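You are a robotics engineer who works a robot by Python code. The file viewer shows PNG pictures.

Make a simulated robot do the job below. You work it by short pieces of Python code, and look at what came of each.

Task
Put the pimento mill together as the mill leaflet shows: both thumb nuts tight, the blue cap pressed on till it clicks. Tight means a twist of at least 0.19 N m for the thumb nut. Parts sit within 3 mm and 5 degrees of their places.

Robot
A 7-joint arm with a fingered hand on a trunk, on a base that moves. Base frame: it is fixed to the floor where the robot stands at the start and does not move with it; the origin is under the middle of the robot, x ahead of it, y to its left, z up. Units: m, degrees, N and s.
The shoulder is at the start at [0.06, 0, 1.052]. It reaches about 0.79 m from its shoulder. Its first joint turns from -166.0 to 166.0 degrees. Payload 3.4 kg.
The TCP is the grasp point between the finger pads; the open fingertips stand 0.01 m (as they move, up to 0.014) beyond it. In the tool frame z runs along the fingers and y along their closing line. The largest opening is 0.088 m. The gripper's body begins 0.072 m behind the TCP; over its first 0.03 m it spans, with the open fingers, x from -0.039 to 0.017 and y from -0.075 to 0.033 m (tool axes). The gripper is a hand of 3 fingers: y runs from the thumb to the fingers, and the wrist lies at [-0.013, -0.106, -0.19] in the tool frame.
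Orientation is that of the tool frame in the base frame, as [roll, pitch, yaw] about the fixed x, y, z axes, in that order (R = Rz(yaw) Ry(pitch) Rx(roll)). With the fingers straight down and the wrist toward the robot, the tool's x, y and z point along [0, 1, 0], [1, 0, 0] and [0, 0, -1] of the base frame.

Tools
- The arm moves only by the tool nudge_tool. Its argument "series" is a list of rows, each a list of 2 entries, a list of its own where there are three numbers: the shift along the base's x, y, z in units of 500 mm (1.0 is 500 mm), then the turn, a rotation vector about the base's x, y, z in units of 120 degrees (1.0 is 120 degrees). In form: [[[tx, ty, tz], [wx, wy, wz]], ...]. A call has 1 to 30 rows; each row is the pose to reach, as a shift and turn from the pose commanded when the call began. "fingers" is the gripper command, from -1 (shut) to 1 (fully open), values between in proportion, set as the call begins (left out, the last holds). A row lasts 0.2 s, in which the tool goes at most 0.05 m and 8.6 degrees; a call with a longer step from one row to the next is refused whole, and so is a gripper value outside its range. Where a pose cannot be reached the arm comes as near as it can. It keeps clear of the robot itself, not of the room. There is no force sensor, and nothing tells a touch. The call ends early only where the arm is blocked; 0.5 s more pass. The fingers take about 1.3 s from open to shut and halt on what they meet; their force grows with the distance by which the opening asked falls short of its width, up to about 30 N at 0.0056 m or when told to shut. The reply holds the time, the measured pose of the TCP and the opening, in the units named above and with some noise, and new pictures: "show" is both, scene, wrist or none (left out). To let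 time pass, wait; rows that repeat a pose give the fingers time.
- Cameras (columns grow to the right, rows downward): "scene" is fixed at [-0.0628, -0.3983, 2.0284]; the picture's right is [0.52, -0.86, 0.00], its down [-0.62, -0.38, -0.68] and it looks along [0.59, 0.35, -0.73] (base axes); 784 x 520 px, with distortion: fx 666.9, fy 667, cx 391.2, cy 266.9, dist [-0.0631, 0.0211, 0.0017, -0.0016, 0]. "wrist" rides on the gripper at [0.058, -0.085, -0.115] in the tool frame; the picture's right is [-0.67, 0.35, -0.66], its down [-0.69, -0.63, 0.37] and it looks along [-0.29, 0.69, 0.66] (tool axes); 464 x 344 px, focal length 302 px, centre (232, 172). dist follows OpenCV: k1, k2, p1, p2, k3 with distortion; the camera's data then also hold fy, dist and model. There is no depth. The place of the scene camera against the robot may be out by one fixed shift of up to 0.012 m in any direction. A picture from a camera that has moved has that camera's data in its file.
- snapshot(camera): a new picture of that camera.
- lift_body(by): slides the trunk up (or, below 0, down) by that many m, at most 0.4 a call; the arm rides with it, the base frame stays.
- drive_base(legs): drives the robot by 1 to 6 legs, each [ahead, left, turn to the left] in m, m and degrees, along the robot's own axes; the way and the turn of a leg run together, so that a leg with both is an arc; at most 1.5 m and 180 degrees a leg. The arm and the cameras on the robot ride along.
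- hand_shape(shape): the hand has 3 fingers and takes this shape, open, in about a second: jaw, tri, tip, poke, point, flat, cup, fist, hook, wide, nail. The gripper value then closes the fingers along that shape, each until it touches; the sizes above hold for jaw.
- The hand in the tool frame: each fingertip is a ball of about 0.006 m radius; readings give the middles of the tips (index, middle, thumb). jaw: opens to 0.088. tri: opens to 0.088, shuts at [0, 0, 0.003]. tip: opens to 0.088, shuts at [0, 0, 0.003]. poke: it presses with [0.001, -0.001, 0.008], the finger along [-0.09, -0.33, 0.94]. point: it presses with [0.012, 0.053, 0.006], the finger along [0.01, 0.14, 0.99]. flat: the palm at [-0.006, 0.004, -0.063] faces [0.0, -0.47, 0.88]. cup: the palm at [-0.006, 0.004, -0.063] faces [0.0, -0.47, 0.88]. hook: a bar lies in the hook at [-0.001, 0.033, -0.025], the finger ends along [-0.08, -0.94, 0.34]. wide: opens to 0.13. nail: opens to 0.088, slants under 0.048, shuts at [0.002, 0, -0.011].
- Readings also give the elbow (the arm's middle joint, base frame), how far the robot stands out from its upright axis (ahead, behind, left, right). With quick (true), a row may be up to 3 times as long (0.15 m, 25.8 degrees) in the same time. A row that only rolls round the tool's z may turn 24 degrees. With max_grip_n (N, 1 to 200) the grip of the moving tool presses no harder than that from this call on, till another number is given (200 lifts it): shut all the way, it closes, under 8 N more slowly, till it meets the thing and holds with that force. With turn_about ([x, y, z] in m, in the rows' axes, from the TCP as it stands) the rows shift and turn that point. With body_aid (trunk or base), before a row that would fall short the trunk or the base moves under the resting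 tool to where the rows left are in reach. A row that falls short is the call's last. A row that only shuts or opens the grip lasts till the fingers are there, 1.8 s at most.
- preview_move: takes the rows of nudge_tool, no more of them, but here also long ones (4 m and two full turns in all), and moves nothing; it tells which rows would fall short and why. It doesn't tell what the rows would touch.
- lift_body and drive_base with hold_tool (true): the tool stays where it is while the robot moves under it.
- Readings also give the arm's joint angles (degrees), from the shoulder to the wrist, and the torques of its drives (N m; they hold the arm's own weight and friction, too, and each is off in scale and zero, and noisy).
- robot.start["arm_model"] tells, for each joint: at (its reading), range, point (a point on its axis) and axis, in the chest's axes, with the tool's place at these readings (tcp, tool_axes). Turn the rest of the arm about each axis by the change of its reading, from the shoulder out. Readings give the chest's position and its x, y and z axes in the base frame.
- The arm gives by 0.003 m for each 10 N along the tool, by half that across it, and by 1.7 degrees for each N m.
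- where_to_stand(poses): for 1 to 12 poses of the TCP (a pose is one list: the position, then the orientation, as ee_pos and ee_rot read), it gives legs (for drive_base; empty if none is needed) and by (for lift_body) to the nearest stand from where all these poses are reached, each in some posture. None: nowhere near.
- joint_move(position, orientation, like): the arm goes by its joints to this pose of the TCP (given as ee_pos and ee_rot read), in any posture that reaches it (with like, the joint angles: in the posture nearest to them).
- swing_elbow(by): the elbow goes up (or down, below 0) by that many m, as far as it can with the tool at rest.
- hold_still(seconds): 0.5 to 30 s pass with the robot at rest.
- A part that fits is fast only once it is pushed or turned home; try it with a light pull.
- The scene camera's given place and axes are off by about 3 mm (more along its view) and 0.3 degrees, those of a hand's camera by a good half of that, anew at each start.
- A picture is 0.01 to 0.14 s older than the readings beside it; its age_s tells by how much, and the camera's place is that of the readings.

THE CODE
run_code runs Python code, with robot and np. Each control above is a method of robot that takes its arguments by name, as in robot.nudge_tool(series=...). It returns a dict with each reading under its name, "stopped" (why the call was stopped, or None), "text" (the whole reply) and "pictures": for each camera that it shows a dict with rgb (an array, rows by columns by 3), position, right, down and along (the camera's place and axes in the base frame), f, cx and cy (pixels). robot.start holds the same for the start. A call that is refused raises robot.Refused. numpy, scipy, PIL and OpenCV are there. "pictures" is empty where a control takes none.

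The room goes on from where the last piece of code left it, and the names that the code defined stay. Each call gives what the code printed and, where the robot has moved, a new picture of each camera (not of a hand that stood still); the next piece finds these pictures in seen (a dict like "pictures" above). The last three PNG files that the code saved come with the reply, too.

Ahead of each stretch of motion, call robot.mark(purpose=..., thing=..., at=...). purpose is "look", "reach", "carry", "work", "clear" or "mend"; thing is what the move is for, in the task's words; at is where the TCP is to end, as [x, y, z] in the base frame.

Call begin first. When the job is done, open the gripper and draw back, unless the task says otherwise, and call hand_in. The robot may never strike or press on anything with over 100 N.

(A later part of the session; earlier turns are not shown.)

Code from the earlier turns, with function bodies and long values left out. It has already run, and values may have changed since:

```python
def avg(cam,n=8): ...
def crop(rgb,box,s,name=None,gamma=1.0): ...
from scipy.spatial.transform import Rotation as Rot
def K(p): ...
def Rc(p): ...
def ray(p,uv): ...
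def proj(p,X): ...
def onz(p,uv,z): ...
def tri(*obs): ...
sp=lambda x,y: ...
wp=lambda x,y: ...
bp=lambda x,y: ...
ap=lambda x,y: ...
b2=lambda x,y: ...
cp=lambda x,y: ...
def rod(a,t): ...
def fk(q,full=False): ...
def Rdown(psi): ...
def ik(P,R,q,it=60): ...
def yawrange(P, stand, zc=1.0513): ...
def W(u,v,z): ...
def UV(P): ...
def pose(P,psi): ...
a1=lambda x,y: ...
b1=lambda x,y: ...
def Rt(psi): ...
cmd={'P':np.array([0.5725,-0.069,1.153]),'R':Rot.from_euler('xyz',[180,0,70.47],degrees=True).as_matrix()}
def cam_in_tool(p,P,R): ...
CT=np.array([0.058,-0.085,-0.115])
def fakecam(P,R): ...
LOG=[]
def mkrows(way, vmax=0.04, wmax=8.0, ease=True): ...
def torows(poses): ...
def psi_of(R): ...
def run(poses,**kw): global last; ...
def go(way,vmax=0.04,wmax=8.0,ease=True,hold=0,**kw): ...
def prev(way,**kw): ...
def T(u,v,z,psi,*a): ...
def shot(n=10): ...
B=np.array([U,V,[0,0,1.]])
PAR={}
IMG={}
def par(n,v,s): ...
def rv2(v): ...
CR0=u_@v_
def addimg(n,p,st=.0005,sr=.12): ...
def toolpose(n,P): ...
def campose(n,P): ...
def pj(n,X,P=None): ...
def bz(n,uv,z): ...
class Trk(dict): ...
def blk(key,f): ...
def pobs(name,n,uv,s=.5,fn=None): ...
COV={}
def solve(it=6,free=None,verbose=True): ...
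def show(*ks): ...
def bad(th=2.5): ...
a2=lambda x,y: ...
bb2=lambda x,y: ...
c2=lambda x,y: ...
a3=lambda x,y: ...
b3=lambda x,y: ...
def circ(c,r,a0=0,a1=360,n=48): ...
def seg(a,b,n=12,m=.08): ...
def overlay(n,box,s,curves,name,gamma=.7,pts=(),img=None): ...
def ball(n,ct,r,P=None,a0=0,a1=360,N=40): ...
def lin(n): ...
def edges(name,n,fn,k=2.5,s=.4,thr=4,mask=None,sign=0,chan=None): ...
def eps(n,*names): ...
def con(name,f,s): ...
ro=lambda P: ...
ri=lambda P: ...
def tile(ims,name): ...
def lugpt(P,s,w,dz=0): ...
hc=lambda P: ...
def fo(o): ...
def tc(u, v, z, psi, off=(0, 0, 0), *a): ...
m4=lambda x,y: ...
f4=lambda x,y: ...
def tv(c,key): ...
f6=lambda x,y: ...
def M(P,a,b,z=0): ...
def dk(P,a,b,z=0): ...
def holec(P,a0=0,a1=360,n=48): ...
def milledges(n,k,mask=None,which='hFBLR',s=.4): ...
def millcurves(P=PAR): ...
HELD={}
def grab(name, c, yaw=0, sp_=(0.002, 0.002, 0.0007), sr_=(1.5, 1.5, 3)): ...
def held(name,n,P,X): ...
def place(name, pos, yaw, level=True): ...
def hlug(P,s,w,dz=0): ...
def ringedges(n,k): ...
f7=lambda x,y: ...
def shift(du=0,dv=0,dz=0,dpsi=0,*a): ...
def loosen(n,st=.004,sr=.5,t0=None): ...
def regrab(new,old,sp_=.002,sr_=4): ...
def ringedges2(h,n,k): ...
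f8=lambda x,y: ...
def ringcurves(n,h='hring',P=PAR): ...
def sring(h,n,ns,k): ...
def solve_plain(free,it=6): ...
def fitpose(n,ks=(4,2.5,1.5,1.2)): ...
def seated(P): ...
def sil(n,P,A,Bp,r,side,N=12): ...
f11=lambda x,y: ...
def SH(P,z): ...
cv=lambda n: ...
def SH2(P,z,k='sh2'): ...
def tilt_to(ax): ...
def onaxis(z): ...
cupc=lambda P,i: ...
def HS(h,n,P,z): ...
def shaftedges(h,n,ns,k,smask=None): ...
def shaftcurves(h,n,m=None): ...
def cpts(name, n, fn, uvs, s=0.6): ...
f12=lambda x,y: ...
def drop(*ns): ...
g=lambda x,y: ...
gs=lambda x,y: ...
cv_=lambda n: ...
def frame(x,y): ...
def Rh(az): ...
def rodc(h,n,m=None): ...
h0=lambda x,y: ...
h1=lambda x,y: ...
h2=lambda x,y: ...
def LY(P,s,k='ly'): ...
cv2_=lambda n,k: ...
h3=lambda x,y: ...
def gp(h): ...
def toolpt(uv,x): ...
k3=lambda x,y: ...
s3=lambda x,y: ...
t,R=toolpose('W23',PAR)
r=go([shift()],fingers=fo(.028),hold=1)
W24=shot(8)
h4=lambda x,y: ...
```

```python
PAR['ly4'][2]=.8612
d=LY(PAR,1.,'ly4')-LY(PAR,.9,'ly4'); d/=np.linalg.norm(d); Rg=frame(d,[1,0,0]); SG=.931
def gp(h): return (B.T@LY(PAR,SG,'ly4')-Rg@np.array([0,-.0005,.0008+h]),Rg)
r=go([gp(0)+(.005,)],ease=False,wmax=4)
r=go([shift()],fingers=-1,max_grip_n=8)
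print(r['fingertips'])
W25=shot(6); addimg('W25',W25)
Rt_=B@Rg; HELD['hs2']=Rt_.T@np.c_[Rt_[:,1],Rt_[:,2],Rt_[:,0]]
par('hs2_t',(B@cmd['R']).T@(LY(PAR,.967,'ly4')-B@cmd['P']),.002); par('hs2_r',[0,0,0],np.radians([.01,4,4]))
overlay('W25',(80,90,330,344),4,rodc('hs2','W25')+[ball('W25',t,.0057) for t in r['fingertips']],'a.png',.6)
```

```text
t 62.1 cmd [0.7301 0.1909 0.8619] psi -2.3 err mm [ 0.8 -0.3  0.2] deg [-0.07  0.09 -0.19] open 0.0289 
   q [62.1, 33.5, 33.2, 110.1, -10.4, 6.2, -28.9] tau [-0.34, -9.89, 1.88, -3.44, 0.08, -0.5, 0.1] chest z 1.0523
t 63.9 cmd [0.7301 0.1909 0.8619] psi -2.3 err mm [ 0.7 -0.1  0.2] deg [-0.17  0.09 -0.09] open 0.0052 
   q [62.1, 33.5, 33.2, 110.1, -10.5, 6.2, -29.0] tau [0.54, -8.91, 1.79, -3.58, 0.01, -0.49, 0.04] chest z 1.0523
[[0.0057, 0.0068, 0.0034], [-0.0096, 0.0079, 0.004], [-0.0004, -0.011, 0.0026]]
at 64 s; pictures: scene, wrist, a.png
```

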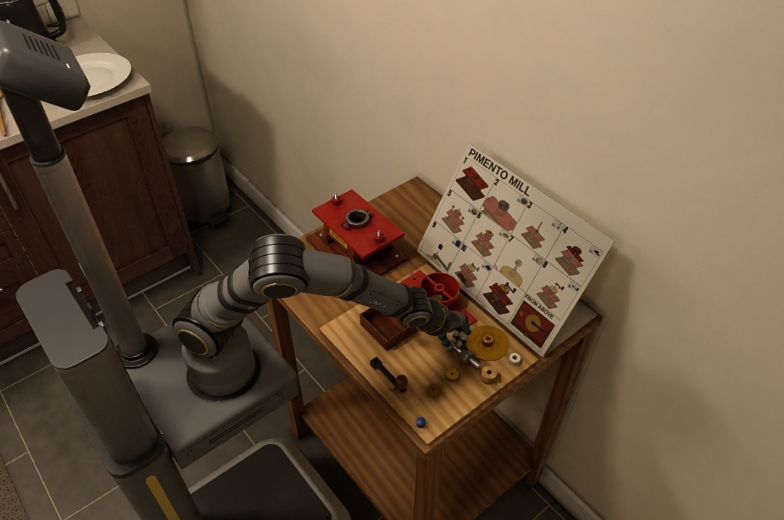

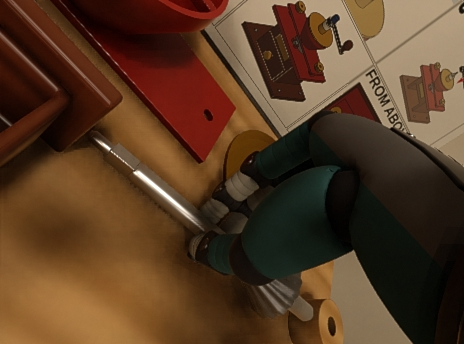

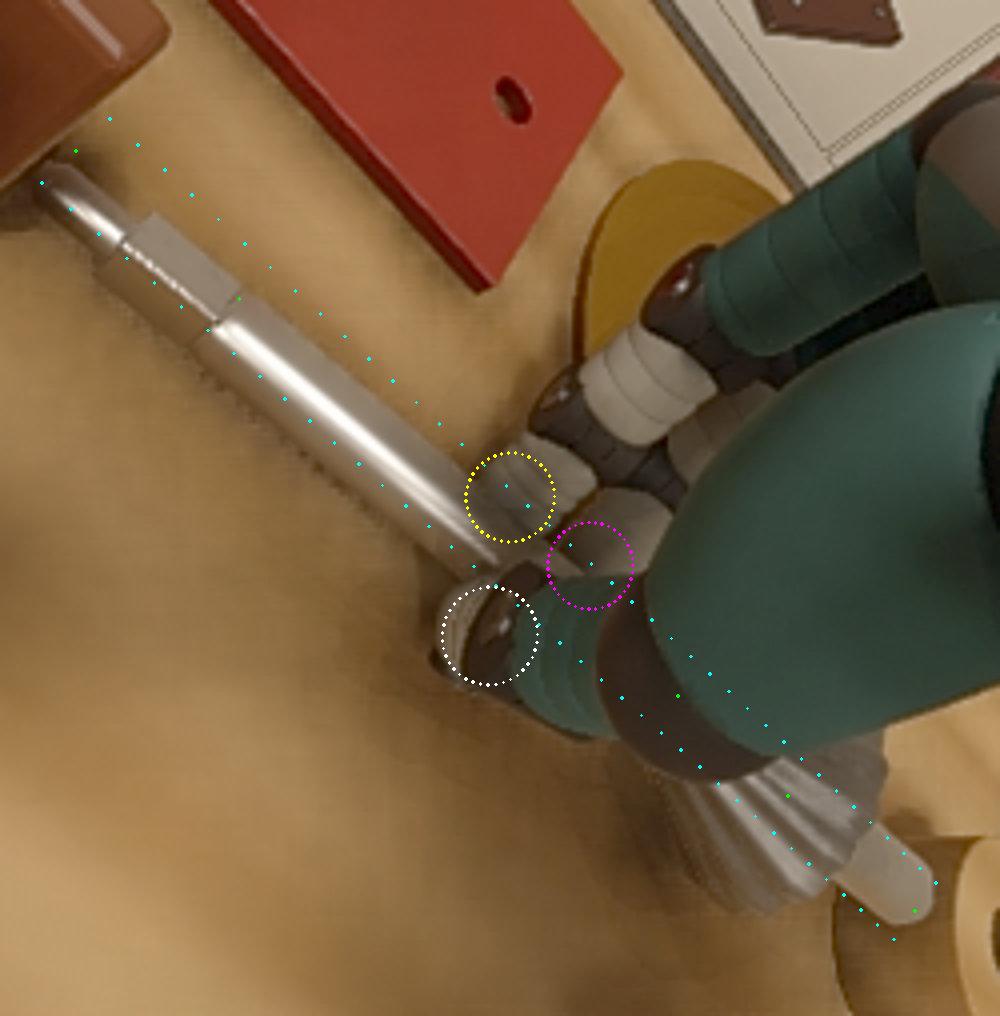

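```python
ph0=PAR['ly4'][4]; a0=PAR['ly4'][3]; C0=LY(PAR,.88,'ly4'); G0=(cmd['P'].copy(),cmd['R'].copy())
def hh(ph): return max(.0172*np.cos(ph)+.002*np.sin(ph),.025*np.sin(ph)+.005)
zb_=C0[2]-hh(ph0); ph1=np.radians(27)
def raised(phd,yaw=0,lift=0):
    ph=np.radians(phd); e=np.array([-np.sin(a0),np.cos(a0),0]); k=np.cross(e,[0,0,1])
    pm=min(ph,ph1); dv=-.0172*(np.sin(pm)-np.sin(ph0))+.005*(pm-ph0)/(ph1-ph0)
    piv=C0+e*dv; 
    if ph>ph1: dv+=.025*(np.cos(ph)-np.cos(ph1))-.003*(ph-ph1)
    C=C0+e*dv; C[2]=zb_+hh(ph)+lift
    Rr=rv2(k*(ph-ph0)); tip=C-.025*(e*np.cos(ph)+np.array([0,0,np.sin(ph)]))
    Ry=Rot.from_euler('z',yaw,degrees=True).as_matrix()
    P=C+Rr@(B@G0[0]-C0); P=tip+Ry@(P-tip)
    return (B.T@P,B.T@Ry@Rr@B@G0[1])
print(zb_,[UV(raised(p)[0]) for p in(-7,10,27,50,85)])
robot.mark(purpose='mend',thing='fallen shaft with the grinding cone',at=raised(88,-25)[0].tolist())
r=run([raised(p) for p in(-5,-2,2,7,12,17,20)])
print(r['fingertips'])
W26=shot(6); addimg('W26',W26)
tile([overlay(n,(80,90,330,344),3.6,rodc('hs2',n),None,.6) for n in('W25','W26')],'a.png')
```

```text
0.8504887261785922 [array([0.7301, 0.1909, 0.8619]), array([0.73  , 0.1877, 0.8774]), array([0.7297, 0.1804, 0.8907]), array([0.7288, 0.1601, 0.9142]), array([0.727 , 0.1159, 0.9313])]
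t 66.0 cmd [0.7298 0.1839 0.8855] psi -2.4 err mm [0.9 0.1 1. ] deg [ 0.09 -0.21  0.04] open 0.0038 
   q [84.2, 53.2, 55.5, 93.6, -4.2, 32.9, -37.0] tau [0.45, -10.14, 4.78, -2.75, 0.3, -0.26, -0.02] chest z 1.0523
[[0.0056, 0.0064, 0.0028], [-0.0082, 0.007, 0.0042], [-0.0004, -0.011, 0.0026]]
at 66 s; pictures: scene, wrist, a.png
```

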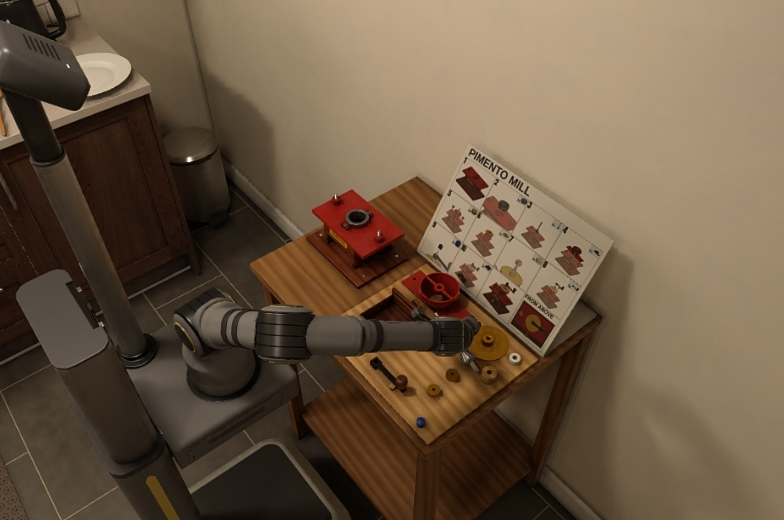

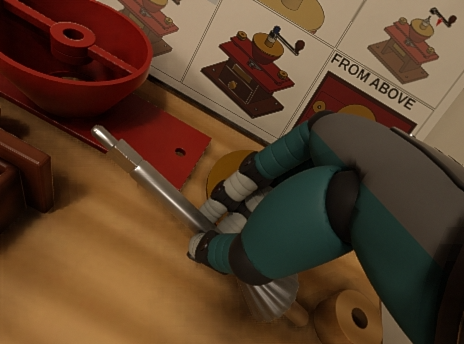

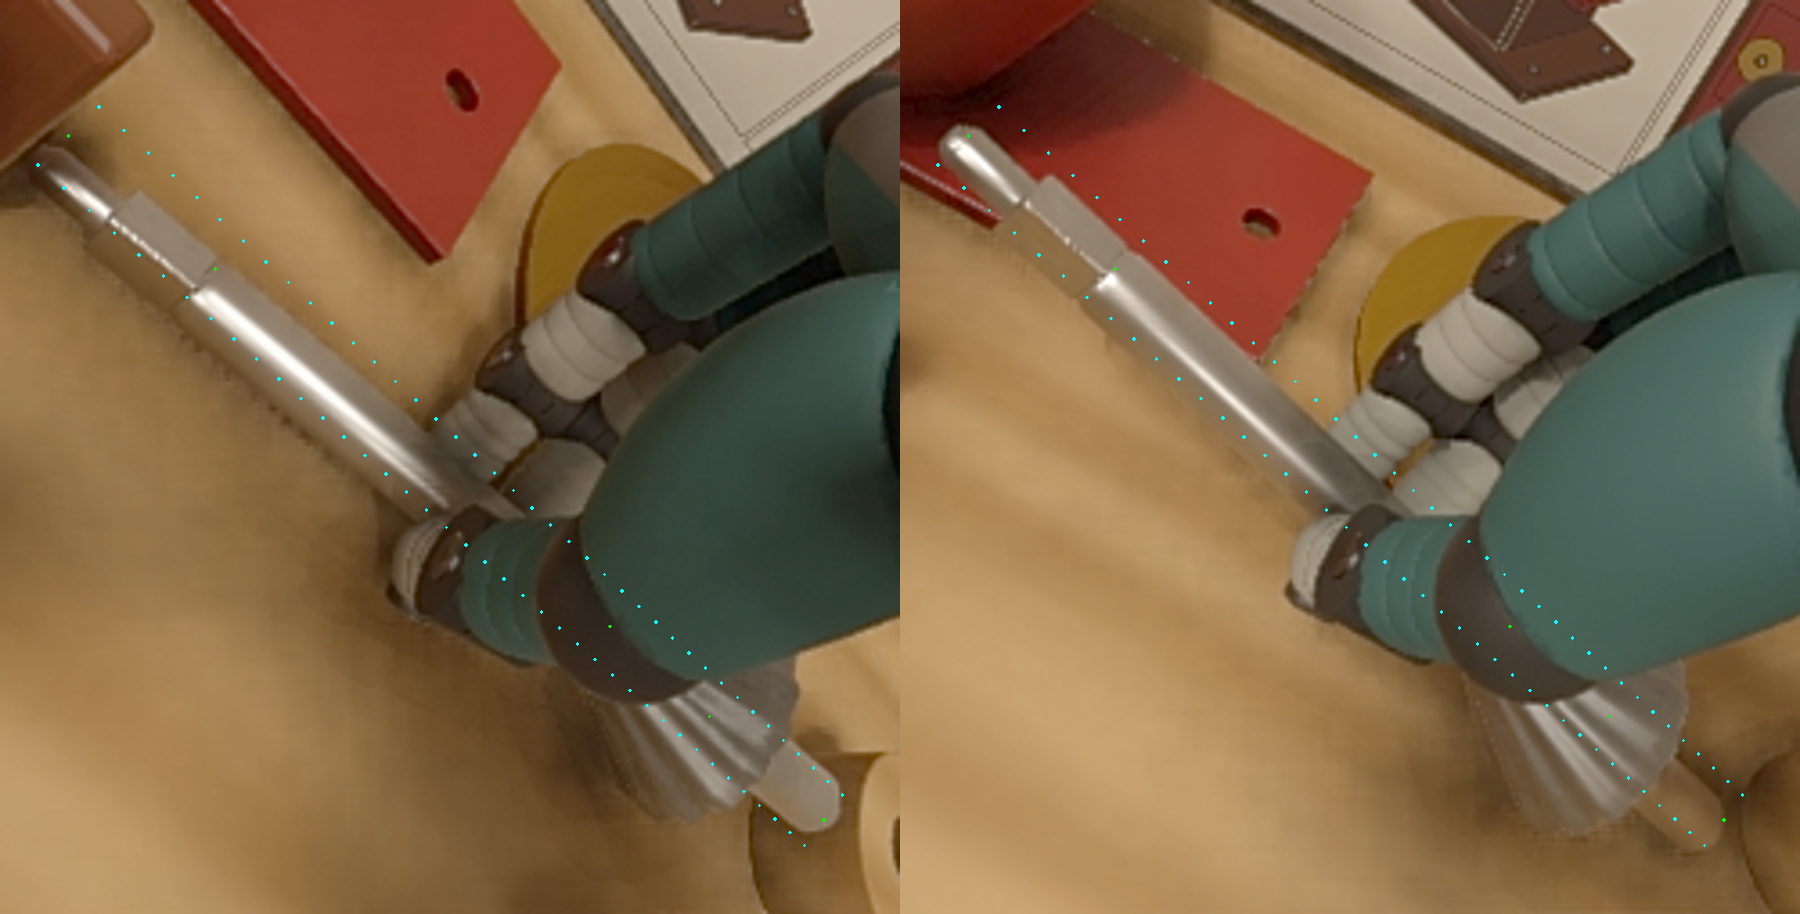

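```python
def armpts(q,rr=None):
    rr=rr or LOG[-1]['r']; C=np.array(rr['chest axes']).T; return (fk(q,True)[2]@C.T+np.array(rr['chest position']))@B.T
def sim(poses,rr=None,every=3):
    rr=rr or LOG[-1]['r']; C=np.array(rr['chest axes']).T; q=np.array(rr['joint angles'])
    for i,(P,R) in enumerate([p[:2] for p in poses]):
        q,ok=ik(C.T@(P-np.array(rr['chest position'])),C.T@R,q)
        if i%every==every-1 or i==len(poses)-1 or not ok: a=armpts(q,rr); print(i,q.round(),ok,'elbow',a[3].round(3),'wrist',a[5].round(3))
    return q
print('check',LOG[-1]['r']['joint angles'],UV(LOG[-1]['r']['elbow'])); sim([raised(p) for p in(-5,-2,2,7,12,17,20)],LOG[-2]['r'],10)
ps=[raised(p,-25*(p-20)/68) for p in(23,29,36,43,50,57,64,71,78,84,88)]
sim(ps); print(robot.preview_move(series=torows(ps))['text'])
```

```text
check [84.2, 53.2, 55.5, 93.6, -4.2, 32.9, -37.0] [0.3523 0.2    1.1945]
6 [ 84.  52.  54.  94.  -2.  33. -39.] True elbow [0.355 0.205 1.196] wrist [0.62  0.112 1.059]
2 [ 87.  61.  58.  85.   3.  42. -34.] True elbow [0.346 0.184 1.162] wrist [0.612 0.068 1.046]
5 [ 90.  72.  60.  77.  12.  50. -31.] True elbow [0.334 0.166 1.118] wrist [0.59  0.021 1.012]
8 [ 94.  83.  63.  72.  21.  55. -29.] True elbow [0.317 0.157 1.069] wrist [ 0.56  -0.005  0.957]
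10 [ 96.  89.  65.  71.  25.  56. -29.] True elbow [0.307 0.156 1.043] wrist [ 0.546 -0.008  0.925]
every row is in reach
fingertips at the last pose, as now bent (base frame): [[0.73, -0.14, 0.936], [0.731, -0.141, 0.922], [0.718, -0.128, 0.931]]
at 66 s; pictures: scene, wrist
```

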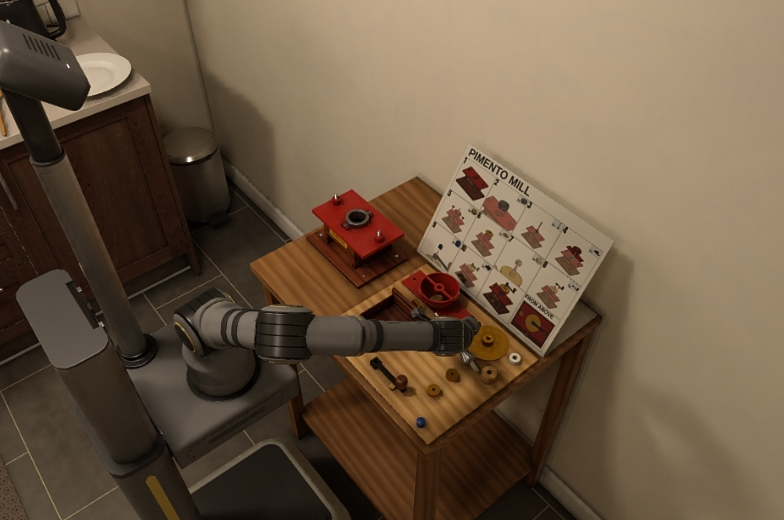

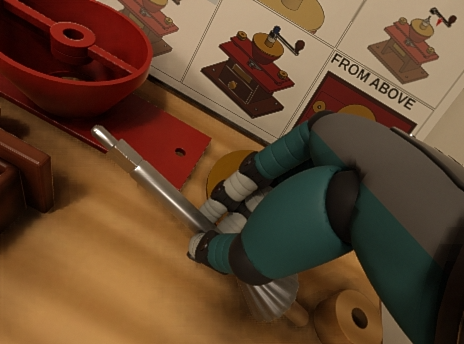

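```python
ps=[raised(p,-25*(p-20)/70) for p in(23,28,34,41,48,55,62,69,76,82)]+[raised(87,-24,.001),raised(90,-25,.004),raised(90,-25,.008)]
r=run(ps); print(r['fingertips'],UV(r['elbow']))
W27=shot(8); addimg('W27',W27); S27=avg('scene',8); addimg('S27',S27)
tile([overlay(n,(80,90,330,344),3.6,rodc('hs2',n),None,.6) for n in('W26','W27')],'a.png')
overlay('S27',(440,305,520,395),10,rodc('hs2','W27','S27'),'b.png',.6)
```

```text
t 69.1 cmd [0.7264 0.1089 0.9395] psi -27.6 err mm [ 0.8 -0.1 -0.3] deg [ 0.08 -0.05 -0.1 ] open 0.0037 
   q [95.6, 88.6, 64.5, 69.9, 27.0, 56.9, -28.1] tau [-0.11, -12.76, 7.0, -0.9, 0.82, 0.5, 0.11] chest z 1.0523
[[0.0055, 0.0062, 0.0046], [-0.0091, 0.0058, 0.0046], [0.0003, -0.0113, 0.0034]] [0.3098 0.1565 1.0437]
at 69 s; pictures: scene, wrist, a.png, b.png
```

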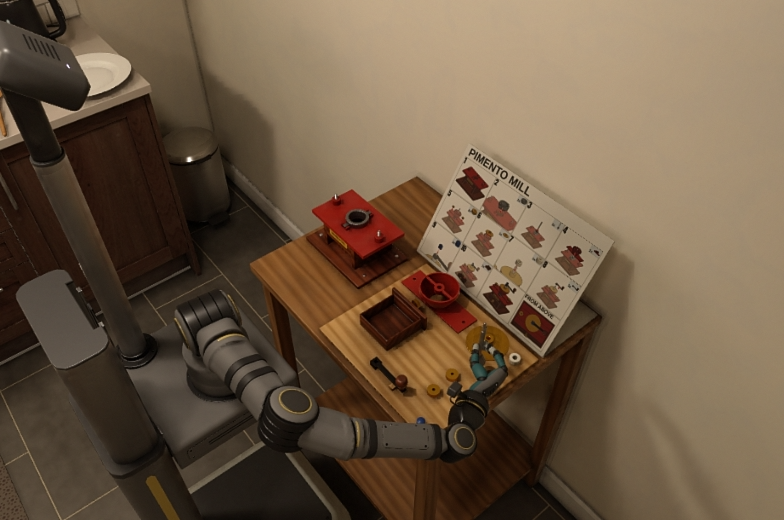

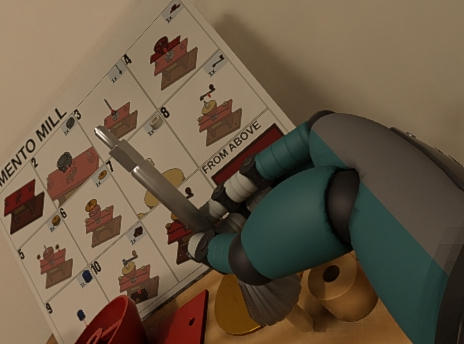

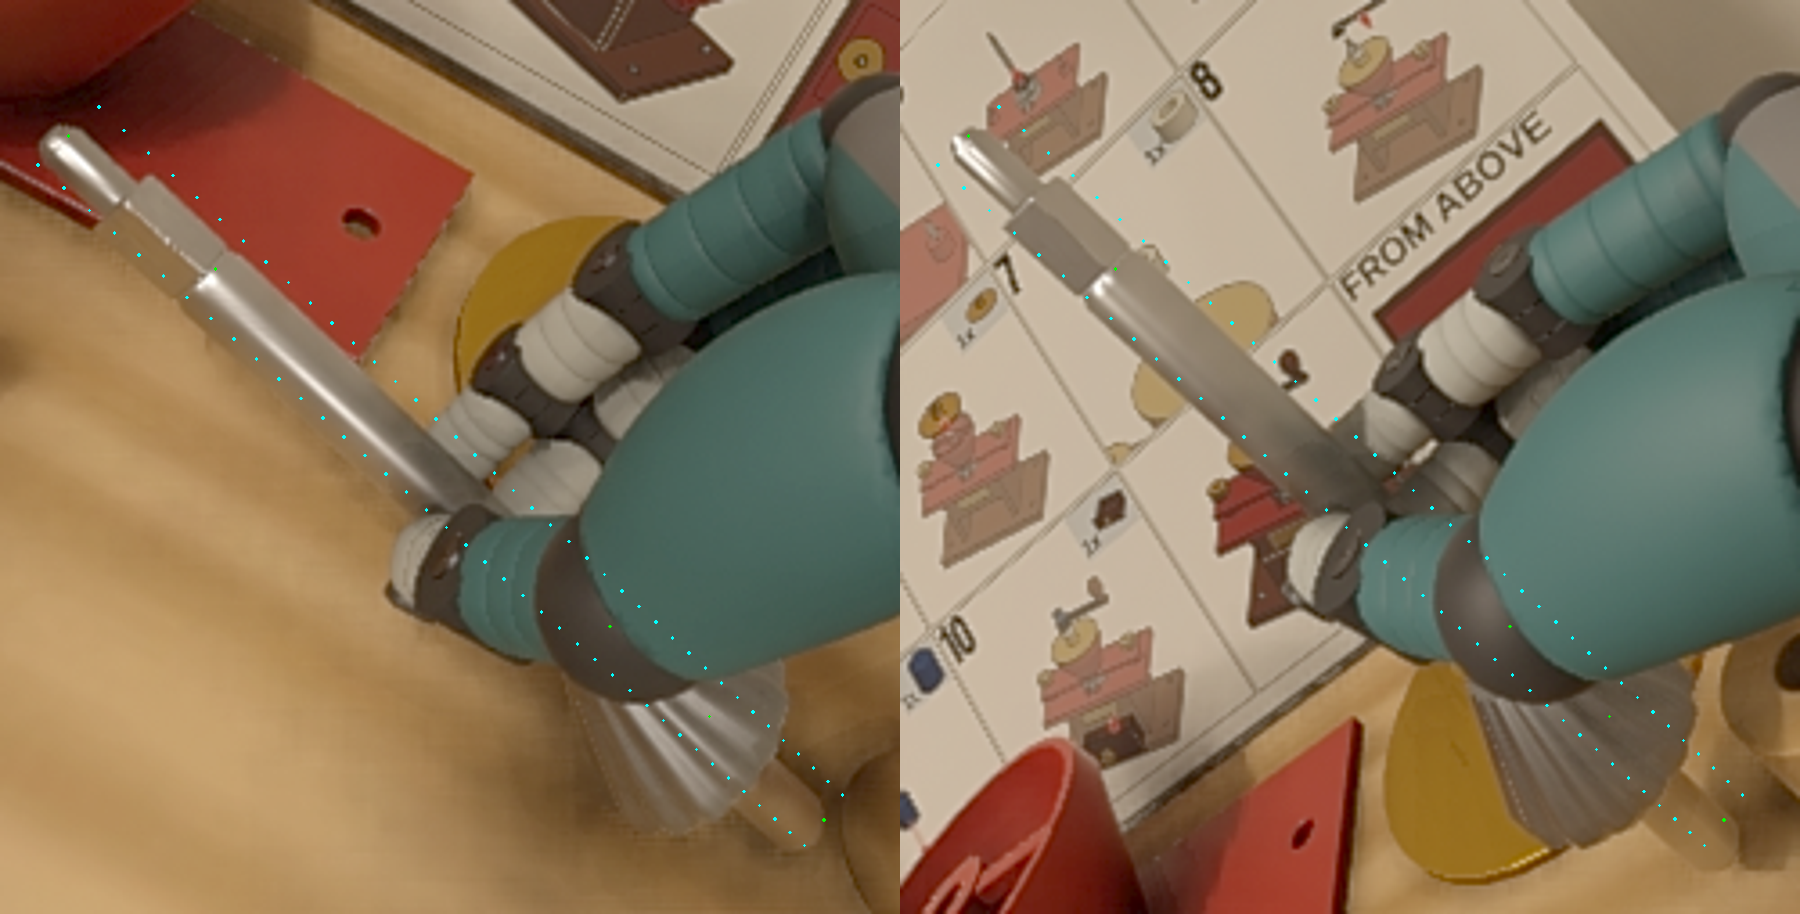

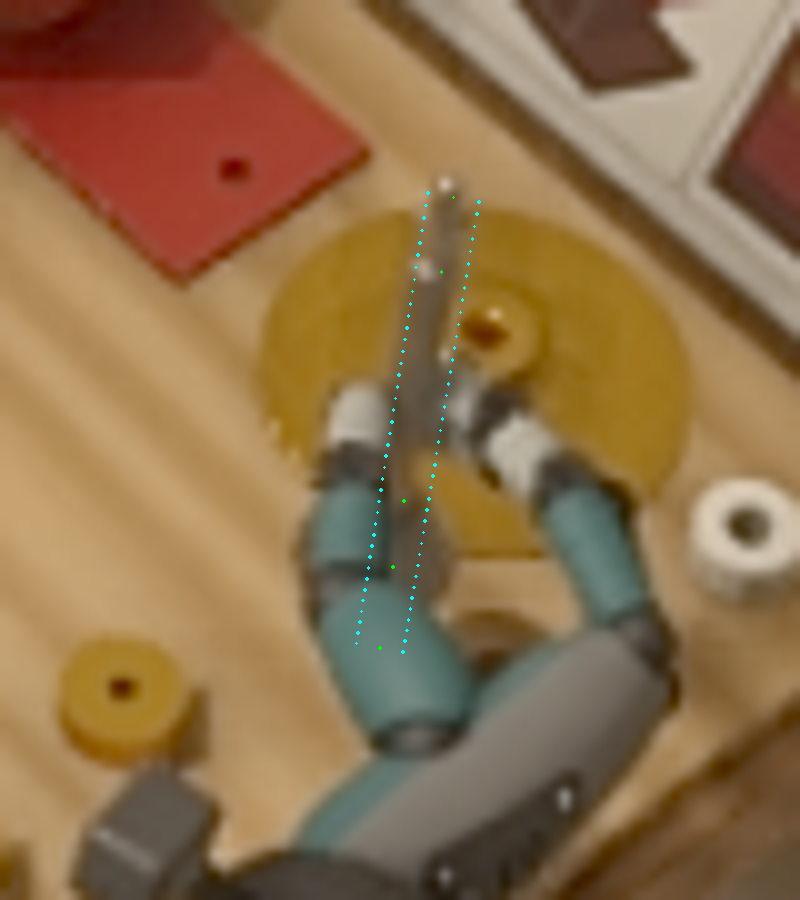

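```python
for az in(50,58,66):
    way=[(W(.728,.115,.985),Rh(62),.02),(W(.745,.25,1.04),Rh(64)),(W(.76,.42,1.068),Rh(max(az,62))),(W(.76,.53,1.068),Rh(az)),(W(.76,.57,1.055),Rh(az)),(W(.76,.57,.982),Rh(az))]
    print(az); sim(mkrows(way,.035),every=4); print(robot.preview_move(series=torows([w[:2] for w in way]))['text'].split('\n')[0])
```

```text
50
3 [102.  80.  70.  87.  30.  47. -27.] True elbow [0.282 0.158 1.085] wrist [0.551 0.033 0.988]
7 [106.  79.  81. 114.  37.  24. -33.] True elbow [0.263 0.163 1.098] wrist [0.569 0.16  1.033]
11 [ 98.  99.  93. 132.  37. -12. -42.] True elbow [0.303 0.158 1.015] wrist [0.577 0.301 1.055]
15 [ 67. 118.  93. 141.  -2. -60. -27.] True elbow [0.426 0.22  0.932] wrist [0.557 0.48  1.047]
18 [ 69. 118.  76. 137. -21. -56. -14.] True elbow [0.414 0.218 0.923] wrist [0.557 0.493 0.969]
every row is in reach
58
3 [102.  80.  70.  87.  30.  47. -27.] True elbow [0.282 0.158 1.085] wrist [0.551 0.033 0.988]
7 [106.  79.  81. 114.  37.  24. -33.] True elbow [0.263 0.163 1.098] wrist [0.569 0.16  1.033]
11 [ 98.  99.  93. 132.  37. -12. -42.] True elbow [0.303 0.158 1.015] wrist [0.577 0.301 1.055]
15 [ 72. 118.  94. 139.   7. -47. -33.] True elbow [0.409 0.21  0.932] wrist [0.57  0.452 1.047]
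18 [ 74. 118.  77. 136. -15. -42. -17.] True elbow [0.396 0.209 0.923] wrist [0.57  0.465 0.969]
every row is in reach
66
3 [102.  80.  70.  87.  30.  47. -27.] True elbow [0.282 0.158 1.085] wrist [0.551 0.033 0.988]
7 [106.  78.  80. 113.  37.  26. -32.] True elbow [0.265 0.163 1.1  ] wrist [0.57  0.157 1.033]
11 [ 97.  92.  91. 129.  39.  -3. -40.] True elbow [0.304 0.156 1.044] wrist [0.586 0.289 1.055]
15 [ 75. 116.  95. 136.  19. -35. -40.] True elbow [0.398 0.2   0.941] wrist [0.586 0.427 1.047]
18 [ 77. 118.  79. 133.  -6. -28. -24.] True elbow [0.386 0.204 0.924] wrist [0.586 0.44  0.969]
every row is in reach
at 69 s; pictures: scene, wrist
```

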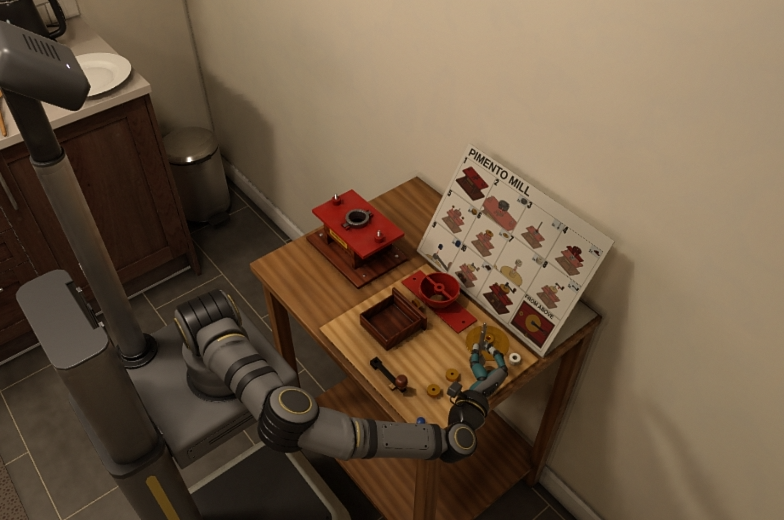

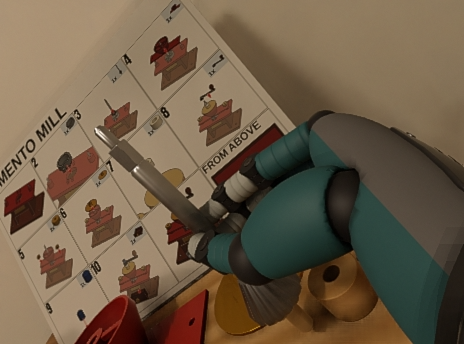

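```python
def swing_sim(q,by):
    q=np.array(q,float); P,R=fk(q); z0=fk(q,True)[2][3][2]
    for _ in range(400):
        p,Rr,pts,axs=fk(q,True); J=np.vstack([np.cross(axs,p-pts).T,axs.T]); n=np.linalg.svd(J)[2][-1]
        dz=fk(q+n*.5,True)[2][3][2]-pts[3][2]
        if abs(dz)<2e-5 or (pts[3][2]-z0-by)*np.sign(by)>0: break
        q,_ok=ik(P,R,q+n*.5*np.sign(dz)*np.sign(by))
    return q
for by in(.08,.12):
  q=swing_sim(LOG[-1]['r']['joint angles'],by); print('by',by,q.round(),armpts(q)[3])
  rr=dict(LOG[-1]['r']); rr['joint angles']=q
  for az in(50,58):
    way=[(W(.728,.115,.985),Rh(62),.02),(W(.745,.25,1.04),Rh(64)),(W(.76,.42,1.068),Rh(max(az,62))),(W(.76,.53,1.068),Rh(az)),(W(.76,.57,1.055),Rh(az)),(W(.76,.57,.982),Rh(az))]
    print(az); sim(mkrows(way,.035),rr,every=4)
```

```text
by 0.08 [ 68.  67.  12.  70.  83.  81. -46.] [0.4042 0.1863 1.1242]
50
3 [ 68.  51.  15.  87.  86.  78. -48.] True elbow [0.395 0.213 1.189] wrist [0.551 0.033 0.988]
7 [ 65.  32.  23. 114.  99.  70. -57.] True elbow [0.385 0.276 1.258] wrist [0.569 0.16  1.033]
11 [ 56.  17.  35. 132. 124.  62. -69.] True elbow [0.378 0.341 1.292] wrist [0.577 0.301 1.055]
14 [ 40.  11.  47. 142. 164.  59. -93.] False elbow [0.376 0.389 1.303] wrist [0.557 0.443 1.055]
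15 [  42.   18.   56.  142.  164.   62. -105.] False elbow [0.397 0.372 1.294] wrist [0.552 0.476 1.043]
16 [  58.   60.   76.  140.  164.   67. -146.] False elbow [0.453 0.24  1.175] wrist [0.554 0.492 1.019]
17 [  60.   80.   74.  138.  164.   66. -160.] False elbow [0.463 0.212 1.087] wrist [0.557 0.493 0.987]
18 [  59.   82.   70.  137.  162.   67. -159.] True elbow [0.466 0.213 1.076] wrist [0.557 0.493 0.969]
58
3 [ 68.  51.  15.  87.  86.  78. -48.] True elbow [0.395 0.213 1.189] wrist [0.551 0.033 0.988]
7 [ 65.  32.  23. 114.  99.  70. -57.] True elbow [0.385 0.276 1.258] wrist [0.569 0.16  1.033]
11 [ 56.  17.  35. 132. 124.  62. -69.] True elbow [0.378 0.341 1.292] wrist [0.577 0.301 1.055]
15 [ 39.  17.  47. 139. 164.  59. -94.] True elbow [0.396 0.376 1.295] wrist [0.57  0.452 1.047]
16 [  37.   26.   48.  138.  164.   62. -103.] False elbow [0.426 0.357 1.277] wrist [0.57  0.465 1.021]
18 [  33.   40.   42.  136.  161.   70. -110.] True elbow [0.472 0.336 1.237] wrist [0.57  0.465 0.969]
by 0.12 [ 61.  66.   2.  70.  92.  86. -46.] [0.4247 0.1972 1.1267]
50
3 [ 59.  50.   3.  87.  94.  84. -48.] True elbow [0.418 0.228 1.193] wrist [0.551 0.033 0.988]
7 [ 53.  30.   9. 114. 103.  75. -56.] True elbow [0.404 0.295 1.262] wrist [0.569 0.16  1.033]
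11 [ 42.  15.  20. 132. 125.  65. -67.] True elbow [0.385 0.359 1.295] wrist [0.577 0.301 1.055]
14 [ 27.   9.  33. 142. 164.  59. -90.] False elbow [0.374 0.403 1.305] wrist [0.557 0.443 1.055]
15 [ 27.  14.  41. 142. 164.  62. -99.] False elbow [0.391 0.398 1.3  ] wrist [0.551 0.476 1.043]
16 [  49.   39.   65.  141.  164.   68. -124.] False elbow [0.442 0.308 1.247] wrist [0.552 0.491 1.018]
17 [  58.   75.   72.  138.  164.   68. -155.] False elbow [0.466 0.22  1.11 ] wrist [0.557 0.493 0.987]
18 [  57.   77.   69.  137.  163.   68. -154.] True elbow [0.471 0.221 1.099] wrist [0.557 0.493 0.969]
58
3 [ 59.  50.   3.  87.  94.  84. -48.] True elbow [0.418 0.228 1.193] wrist [0.551 0.033 0.988]
7 [ 53.  30.   9. 114. 103.  75. -56.] True elbow [0.404 0.295 1.262] wrist [0.569 0.16  1.033]
11 [ 42.  15.  20. 132. 125.  65. -67.] True elbow [0.385 0.359 1.295] wrist [0.577 0.301 1.055]
15 [ 25.  14.  33. 139. 164.  60. -90.] True elbow [0.393 0.396 1.298] wrist [0.57  0.452 1.047]
16 [ 26.  22.  37. 138. 164.  64. -97.] False elbow [0.422 0.383 1.284] wrist [0.569 0.465 1.021]
17 [  26.   31.   35.  137.  164.   69. -102.] False elbow [0.456 0.367 1.261] wrist [0.57  0.465 0.987]
18 [  25.   36.   34.  136.  163.   72. -104.] True elbow [0.471 0.362 1.247] wrist [0.57  0.465 0.969]
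at 69 s; pictures: none, as the robot has not moved
```

```python
robot.mark(purpose='carry',thing='shaft with the grinding cone',at=W(.76,.57,.982).tolist())
def smooth(way,vmax=.035,wmax=6,nr=3):
    fine=mkrows([w[:2]+((w[2]/10,) if len(w)>2 else ()) for w in way],vmax/10,wmax/10,ease=False); fine=[(cmd['P'],cmd['R'])]+fine
    L=(len(fine)-1)/10; n=int(np.ceil(L+nr)); k=np.arange(n); w=np.minimum(1,np.minimum((k+.5)/nr,(n-k-.5)/nr)); ss=np.cumsum(w)/w.sum()*(len(fine)-1)
    Pf=np.array([p[0] for p in fine]); m=8
    ext=np.vstack([2*Pf[0]-Pf[m:0:-1],Pf,2*Pf[-1]-Pf[-2:-m-2:-1]]) if len(Pf)>m+1 else None
    if ext is not None: Pf=np.array([ext[i:i+2*m+1].mean(0) for i in range(len(Pf))])
    return [(np.array([np.interp(s,np.arange(len(Pf)),Pf[:,j]) for j in range(3)]),fine[int(round(s))][1]) for s in ss]
ps=smooth([(W(.727,.113,.985),Rh(62.4),.02),(W(.745,.25,1.04),Rh(62)),(W(.757,.38,1.066),Rh(60))])
r=run(ps); print(r['fingertips'],UV(r['elbow']))
W28=shot(4); addimg('W28',W28)
tile([overlay(n,(80,90,330,344),3.6,rodc('hs2',n),None,.6) for n in('W27','W28')],'a.png')
```

```text
t 72.2 cmd [0.757 0.38  1.066] psi -30.0 err mm [-0.3 -1.4  0.6] deg [-0.01  0.1   0.1 ] open 0.0033 
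   q [102.5, 92.9, 91.3, 129.7, 35.9, -4.9, -37.5] tau [-0.07, -6.14, 7.17, 0.67, -0.05, 0.63, 0.07] chest z 1.0525
[[0.0055, 0.0062, 0.0046], [-0.0087, 0.0067, 0.0033], [0.0001, -0.0109, 0.0028]] [0.2814 0.1564 1.04  ]
at 72 s; pictures: scene, wrist, a.png
```

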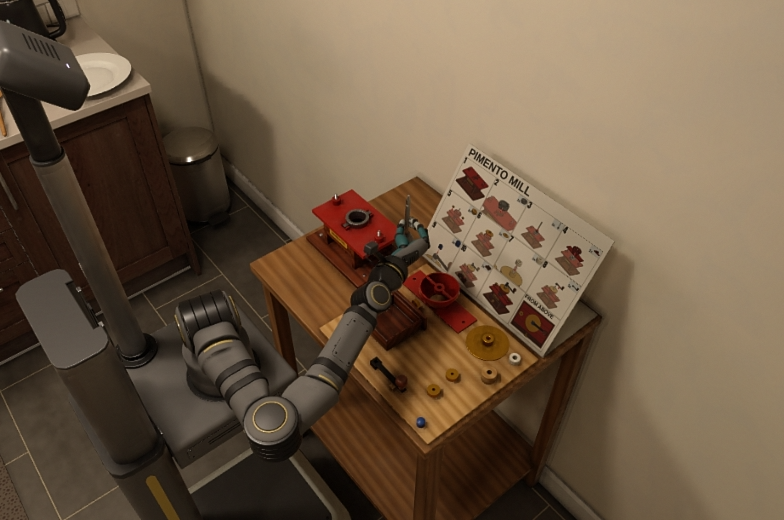

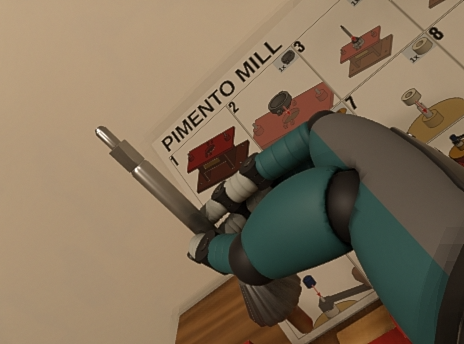

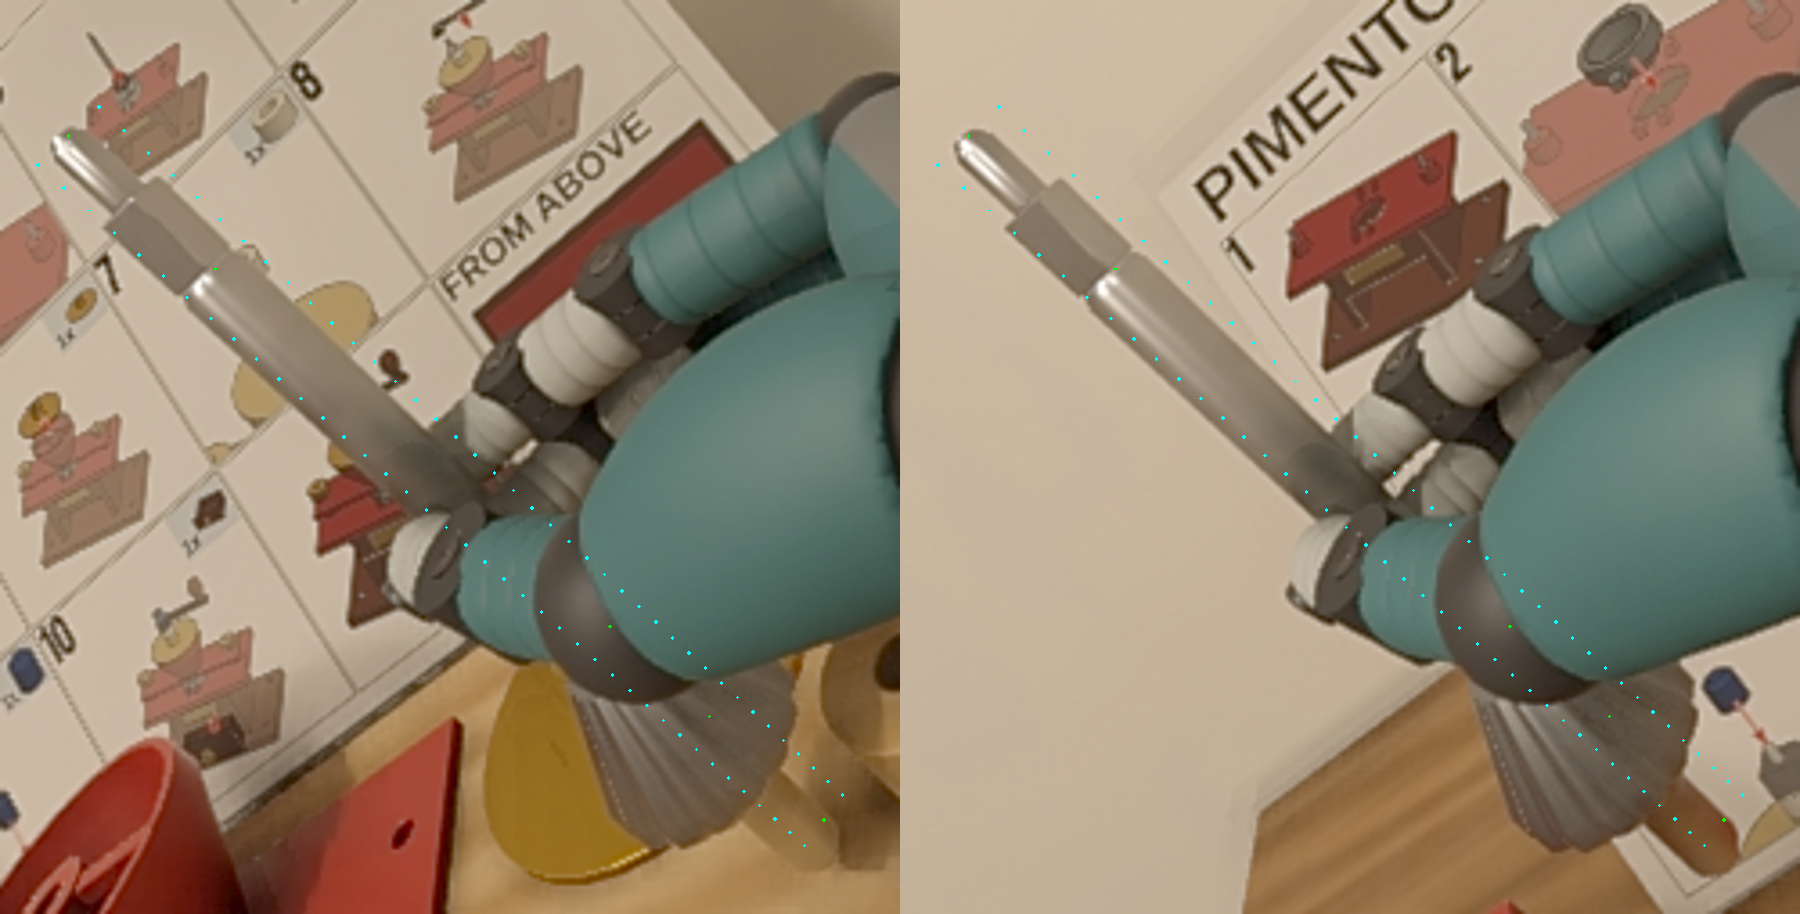

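```python
W28=shot(10); addimg('W28',W28); S28=avg('scene',12); addimg('S28',S28)
def rodfit(h,n,ns,ks=(3,2,1.5),free=()):
    for k in ks:
        for sd in(1,-1):
            edges('ru%d'%sd,n,lambda P,sd=sd:sil(n,P,HS(h,n,P,.945),HS(h,n,P,.976),P['shd'][0],sd),k=k,thr=2)
            edges('rp%d'%sd,n,lambda P,sd=sd:sil(n,P,HS(h,n,P,.855),HS(h,n,P,.866),P['shd'][0],sd,6),k=k,thr=2)
            if ns: edges('ru%d'%sd,ns,lambda P,sd=sd:sil(ns,P,HS(h,n,P,.945),HS(h,n,P,.976),P['shd'][0]+.0003,sd,8),k=1,thr=2,s=.25)
        edges('rc',n,lambda P:held(h,n,P,circ([0,0,.8785-.967],.017,200,340,30)),k=k,s=.8,mask=lambda x,y:y>285)
        solve(2,free=[h+'_t',h+'_r',*free])
    show(h+'_t'); print(np.degrees(PAR[h+'_r']),np.degrees(COV[h+'_r']))
pobs('tip','W28',h2(973,147),.7,lambda P:HS('hs2','W28',P,.9998)); pobs('sho','W28',h2(1112,275),.7,lambda P:HS('hs2','W28',P,.979)); pobs('pin','W28',h2(1708,843),1,lambda P:HS('hs2','W28',P,.855))
con('hs2y',lambda P:(P['hs2_t']+rv2(P['hs2_r'])@HELD['hs2']@np.array([0,0,-.035]))[1]+.0018,.0006)
solve(3,free=['hs2_t','hs2_r']); rodfit('hs2','W28','S28')
t,R=toolpose('W28',PAR); print([((HS('hs2','W28',PAR,s)-t)@R*1000).round(1) for s in(.851,.932,1.0023)])
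def rodc(h,n,m=None): m=m or n; return [np.vstack([sil(m,PAR,HS(h,n,PAR,.851),HS(h,n,PAR,1.0023),PAR['shd'][0],sd,40) for sd in(1,-1)]),[HS(h,n,PAR,s) for s in(.851,.88,.903,.979,1.0023)],held(h,n,PAR,circ([0,0,.8785-.967],.017,n=30))]
c=pj('S28',HS('hs2','W28',PAR,.93))[0].astype(int)
tile([overlay('W28',(80,110,330,344),4,rodc('hs2','W28'),None,.6,pts=eps('W28')),overlay('S28',(c[0]-25,c[1]-35,c[0]+25,c[1]+35),13,rodc('hs2','W28','S28'),None,.6,pts=eps('S28'))],'a.png')
```

```text
rms 1.6 7
rms 1.27 73
rms 1.19 76
rms 1.12 78
hs2_t [34.17 -1.05  2.84] +- [0.39 0.2  0.32]
[-0.      0.4444  1.2255] [0.01   0.404  0.2761]
[array([-81.8,  -3.5,   3.7]), array([-0.8, -1.8,  3.1]), array([69.5, -0.3,  2.6])]
at 72 s; pictures: a.png
```

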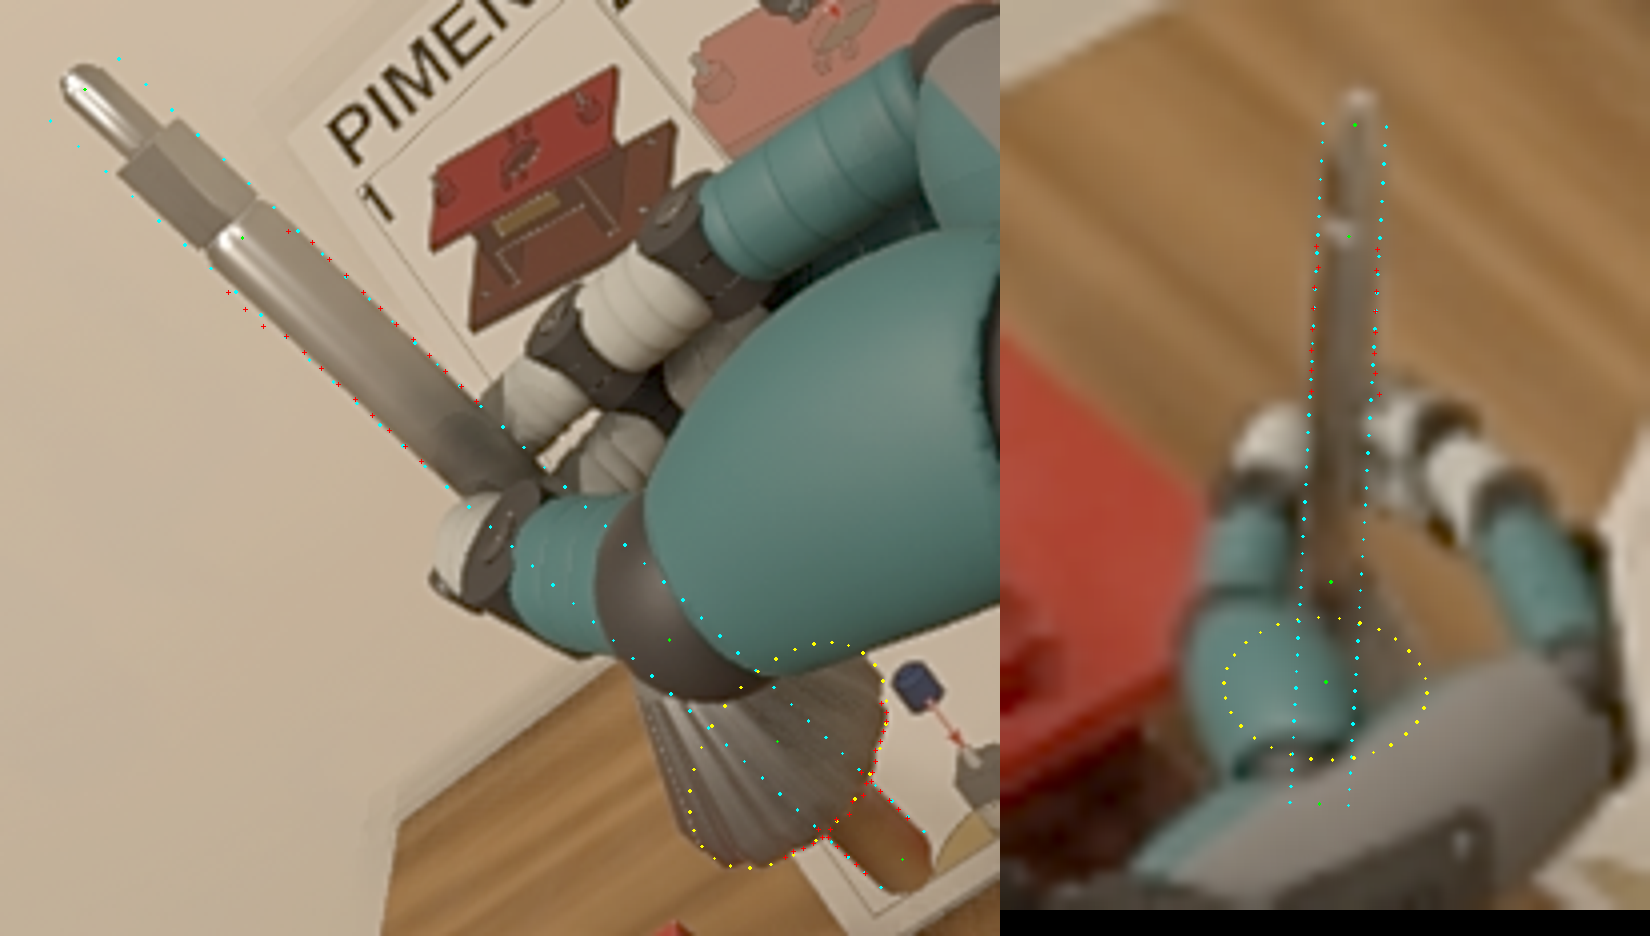

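```python
def shaft_at(pos,az,s=.851,h='hs2'):
    # tool pose with the shaft plumb, its point s at pos, tool z toward azimuth az
    R0_=B@Rh(az); Ro=rv2(PAR[h+'_r'])@HELD[h]; ax=R0_@Ro[:,2]; v=np.cross(ax,[0,0,1]); R=rv2(v)@R0_
    return (B.T@(np.array(pos)-R@(PAR[h+'_t']+Ro@np.array([0,0,s-.967]))),B.T@R)
mc=M(PAR,0,-.0003)[:2]
way=[shaft_at([.76,.49,.987],54),shaft_at([*mc,.98],46)+(.025,),shaft_at([*mc,.955],45)+(.015,)]
ps=smooth(way,.03); sim(ps,every=4); print(robot.preview_move(series=torows(ps+[shaft_at([*mc,.93],45),shaft_at([*mc,.90],45)]))['text'])
```

```text
3 [ 93. 110.  94. 138.  23. -30. -38.] True elbow [0.326 0.172 0.966] wrist [0.565 0.352 1.055]
7 [ 67. 118.  94. 141.  -3. -62. -28.] True elbow [0.425 0.22  0.933] wrist [0.553 0.48  1.05 ]
11 [ 63. 118.  88. 140. -12. -67. -23.] True elbow [0.438 0.231 0.929] wrist [0.55  0.507 1.023]
every row is in reach
fingertips at the last pose, as now bent (base frame): [[0.912, 0.276, 0.987], [0.911, 0.276, 0.973], [0.903, 0.292, 0.982]]
at 72 s; pictures: scene, wrist
```

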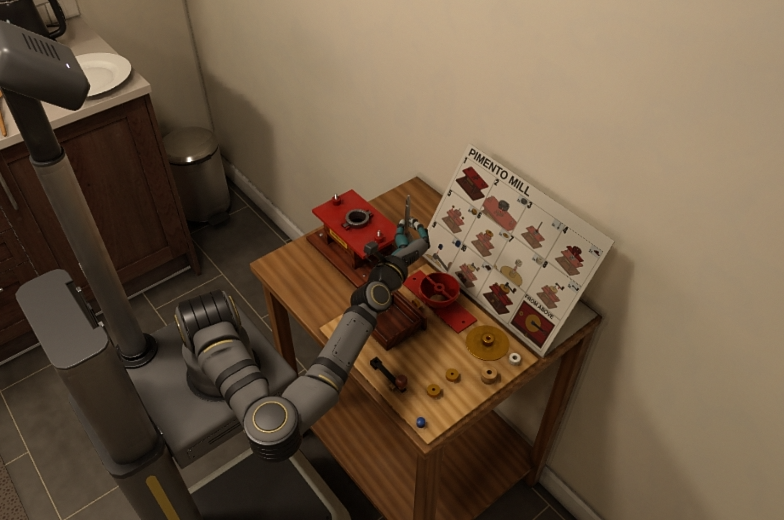

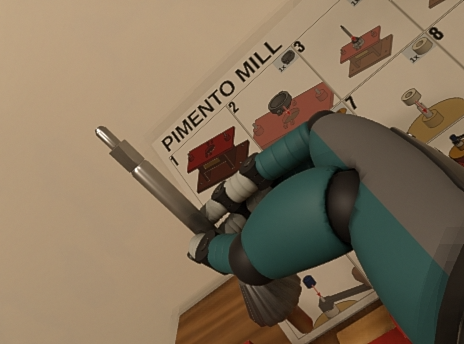

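```python
way=[shaft_at([.76,.49,.987],54),shaft_at([*mc,.98],46)+(.025,),shaft_at([*mc,.945],45)+(.015,)]
r=run(smooth(way,.03)); print(r['fingertips'],UV(r['elbow']))
W29=shot(10); addimg('W29',W29); S29=avg('scene',12); addimg('S29',S29)
c=pj('S29',HS('hs2','W29',PAR,.93))[0].astype(int)
tile([overlay('W29',(140,200,400,344),4,rodc('hs2','W29')+seated(PAR)[:2]+millcurves()[1:],None,.55),overlay('S29',(c[0]-30,c[1]-35,c[0]+30,c[1]+45),11,rodc('hs2','W29','S29')+seated(PAR)[:2],None,.6)],'a.png')
```

```text
t 75.8 cmd [0.7592 0.5665 1.0269] psi -45.0 err mm [1.8 0.4 0. ] deg [-0.04  0.1  -0.2 ] open 0.0033 
   q [61.6, 101.2, 83.3, 139.4, -11.3, -70.1, -5.5] tau [-0.24, -6.25, 6.81, 1.92, -0.93, -0.03, 0.03] chest z 1.0527
[[0.0051, 0.0059, 0.0036], [-0.0087, 0.0067, 0.0033], [0.0001, -0.0109, 0.0028]] [0.4557 0.2109 0.9965]
at 76 s; pictures: scene, wrist, a.png
```

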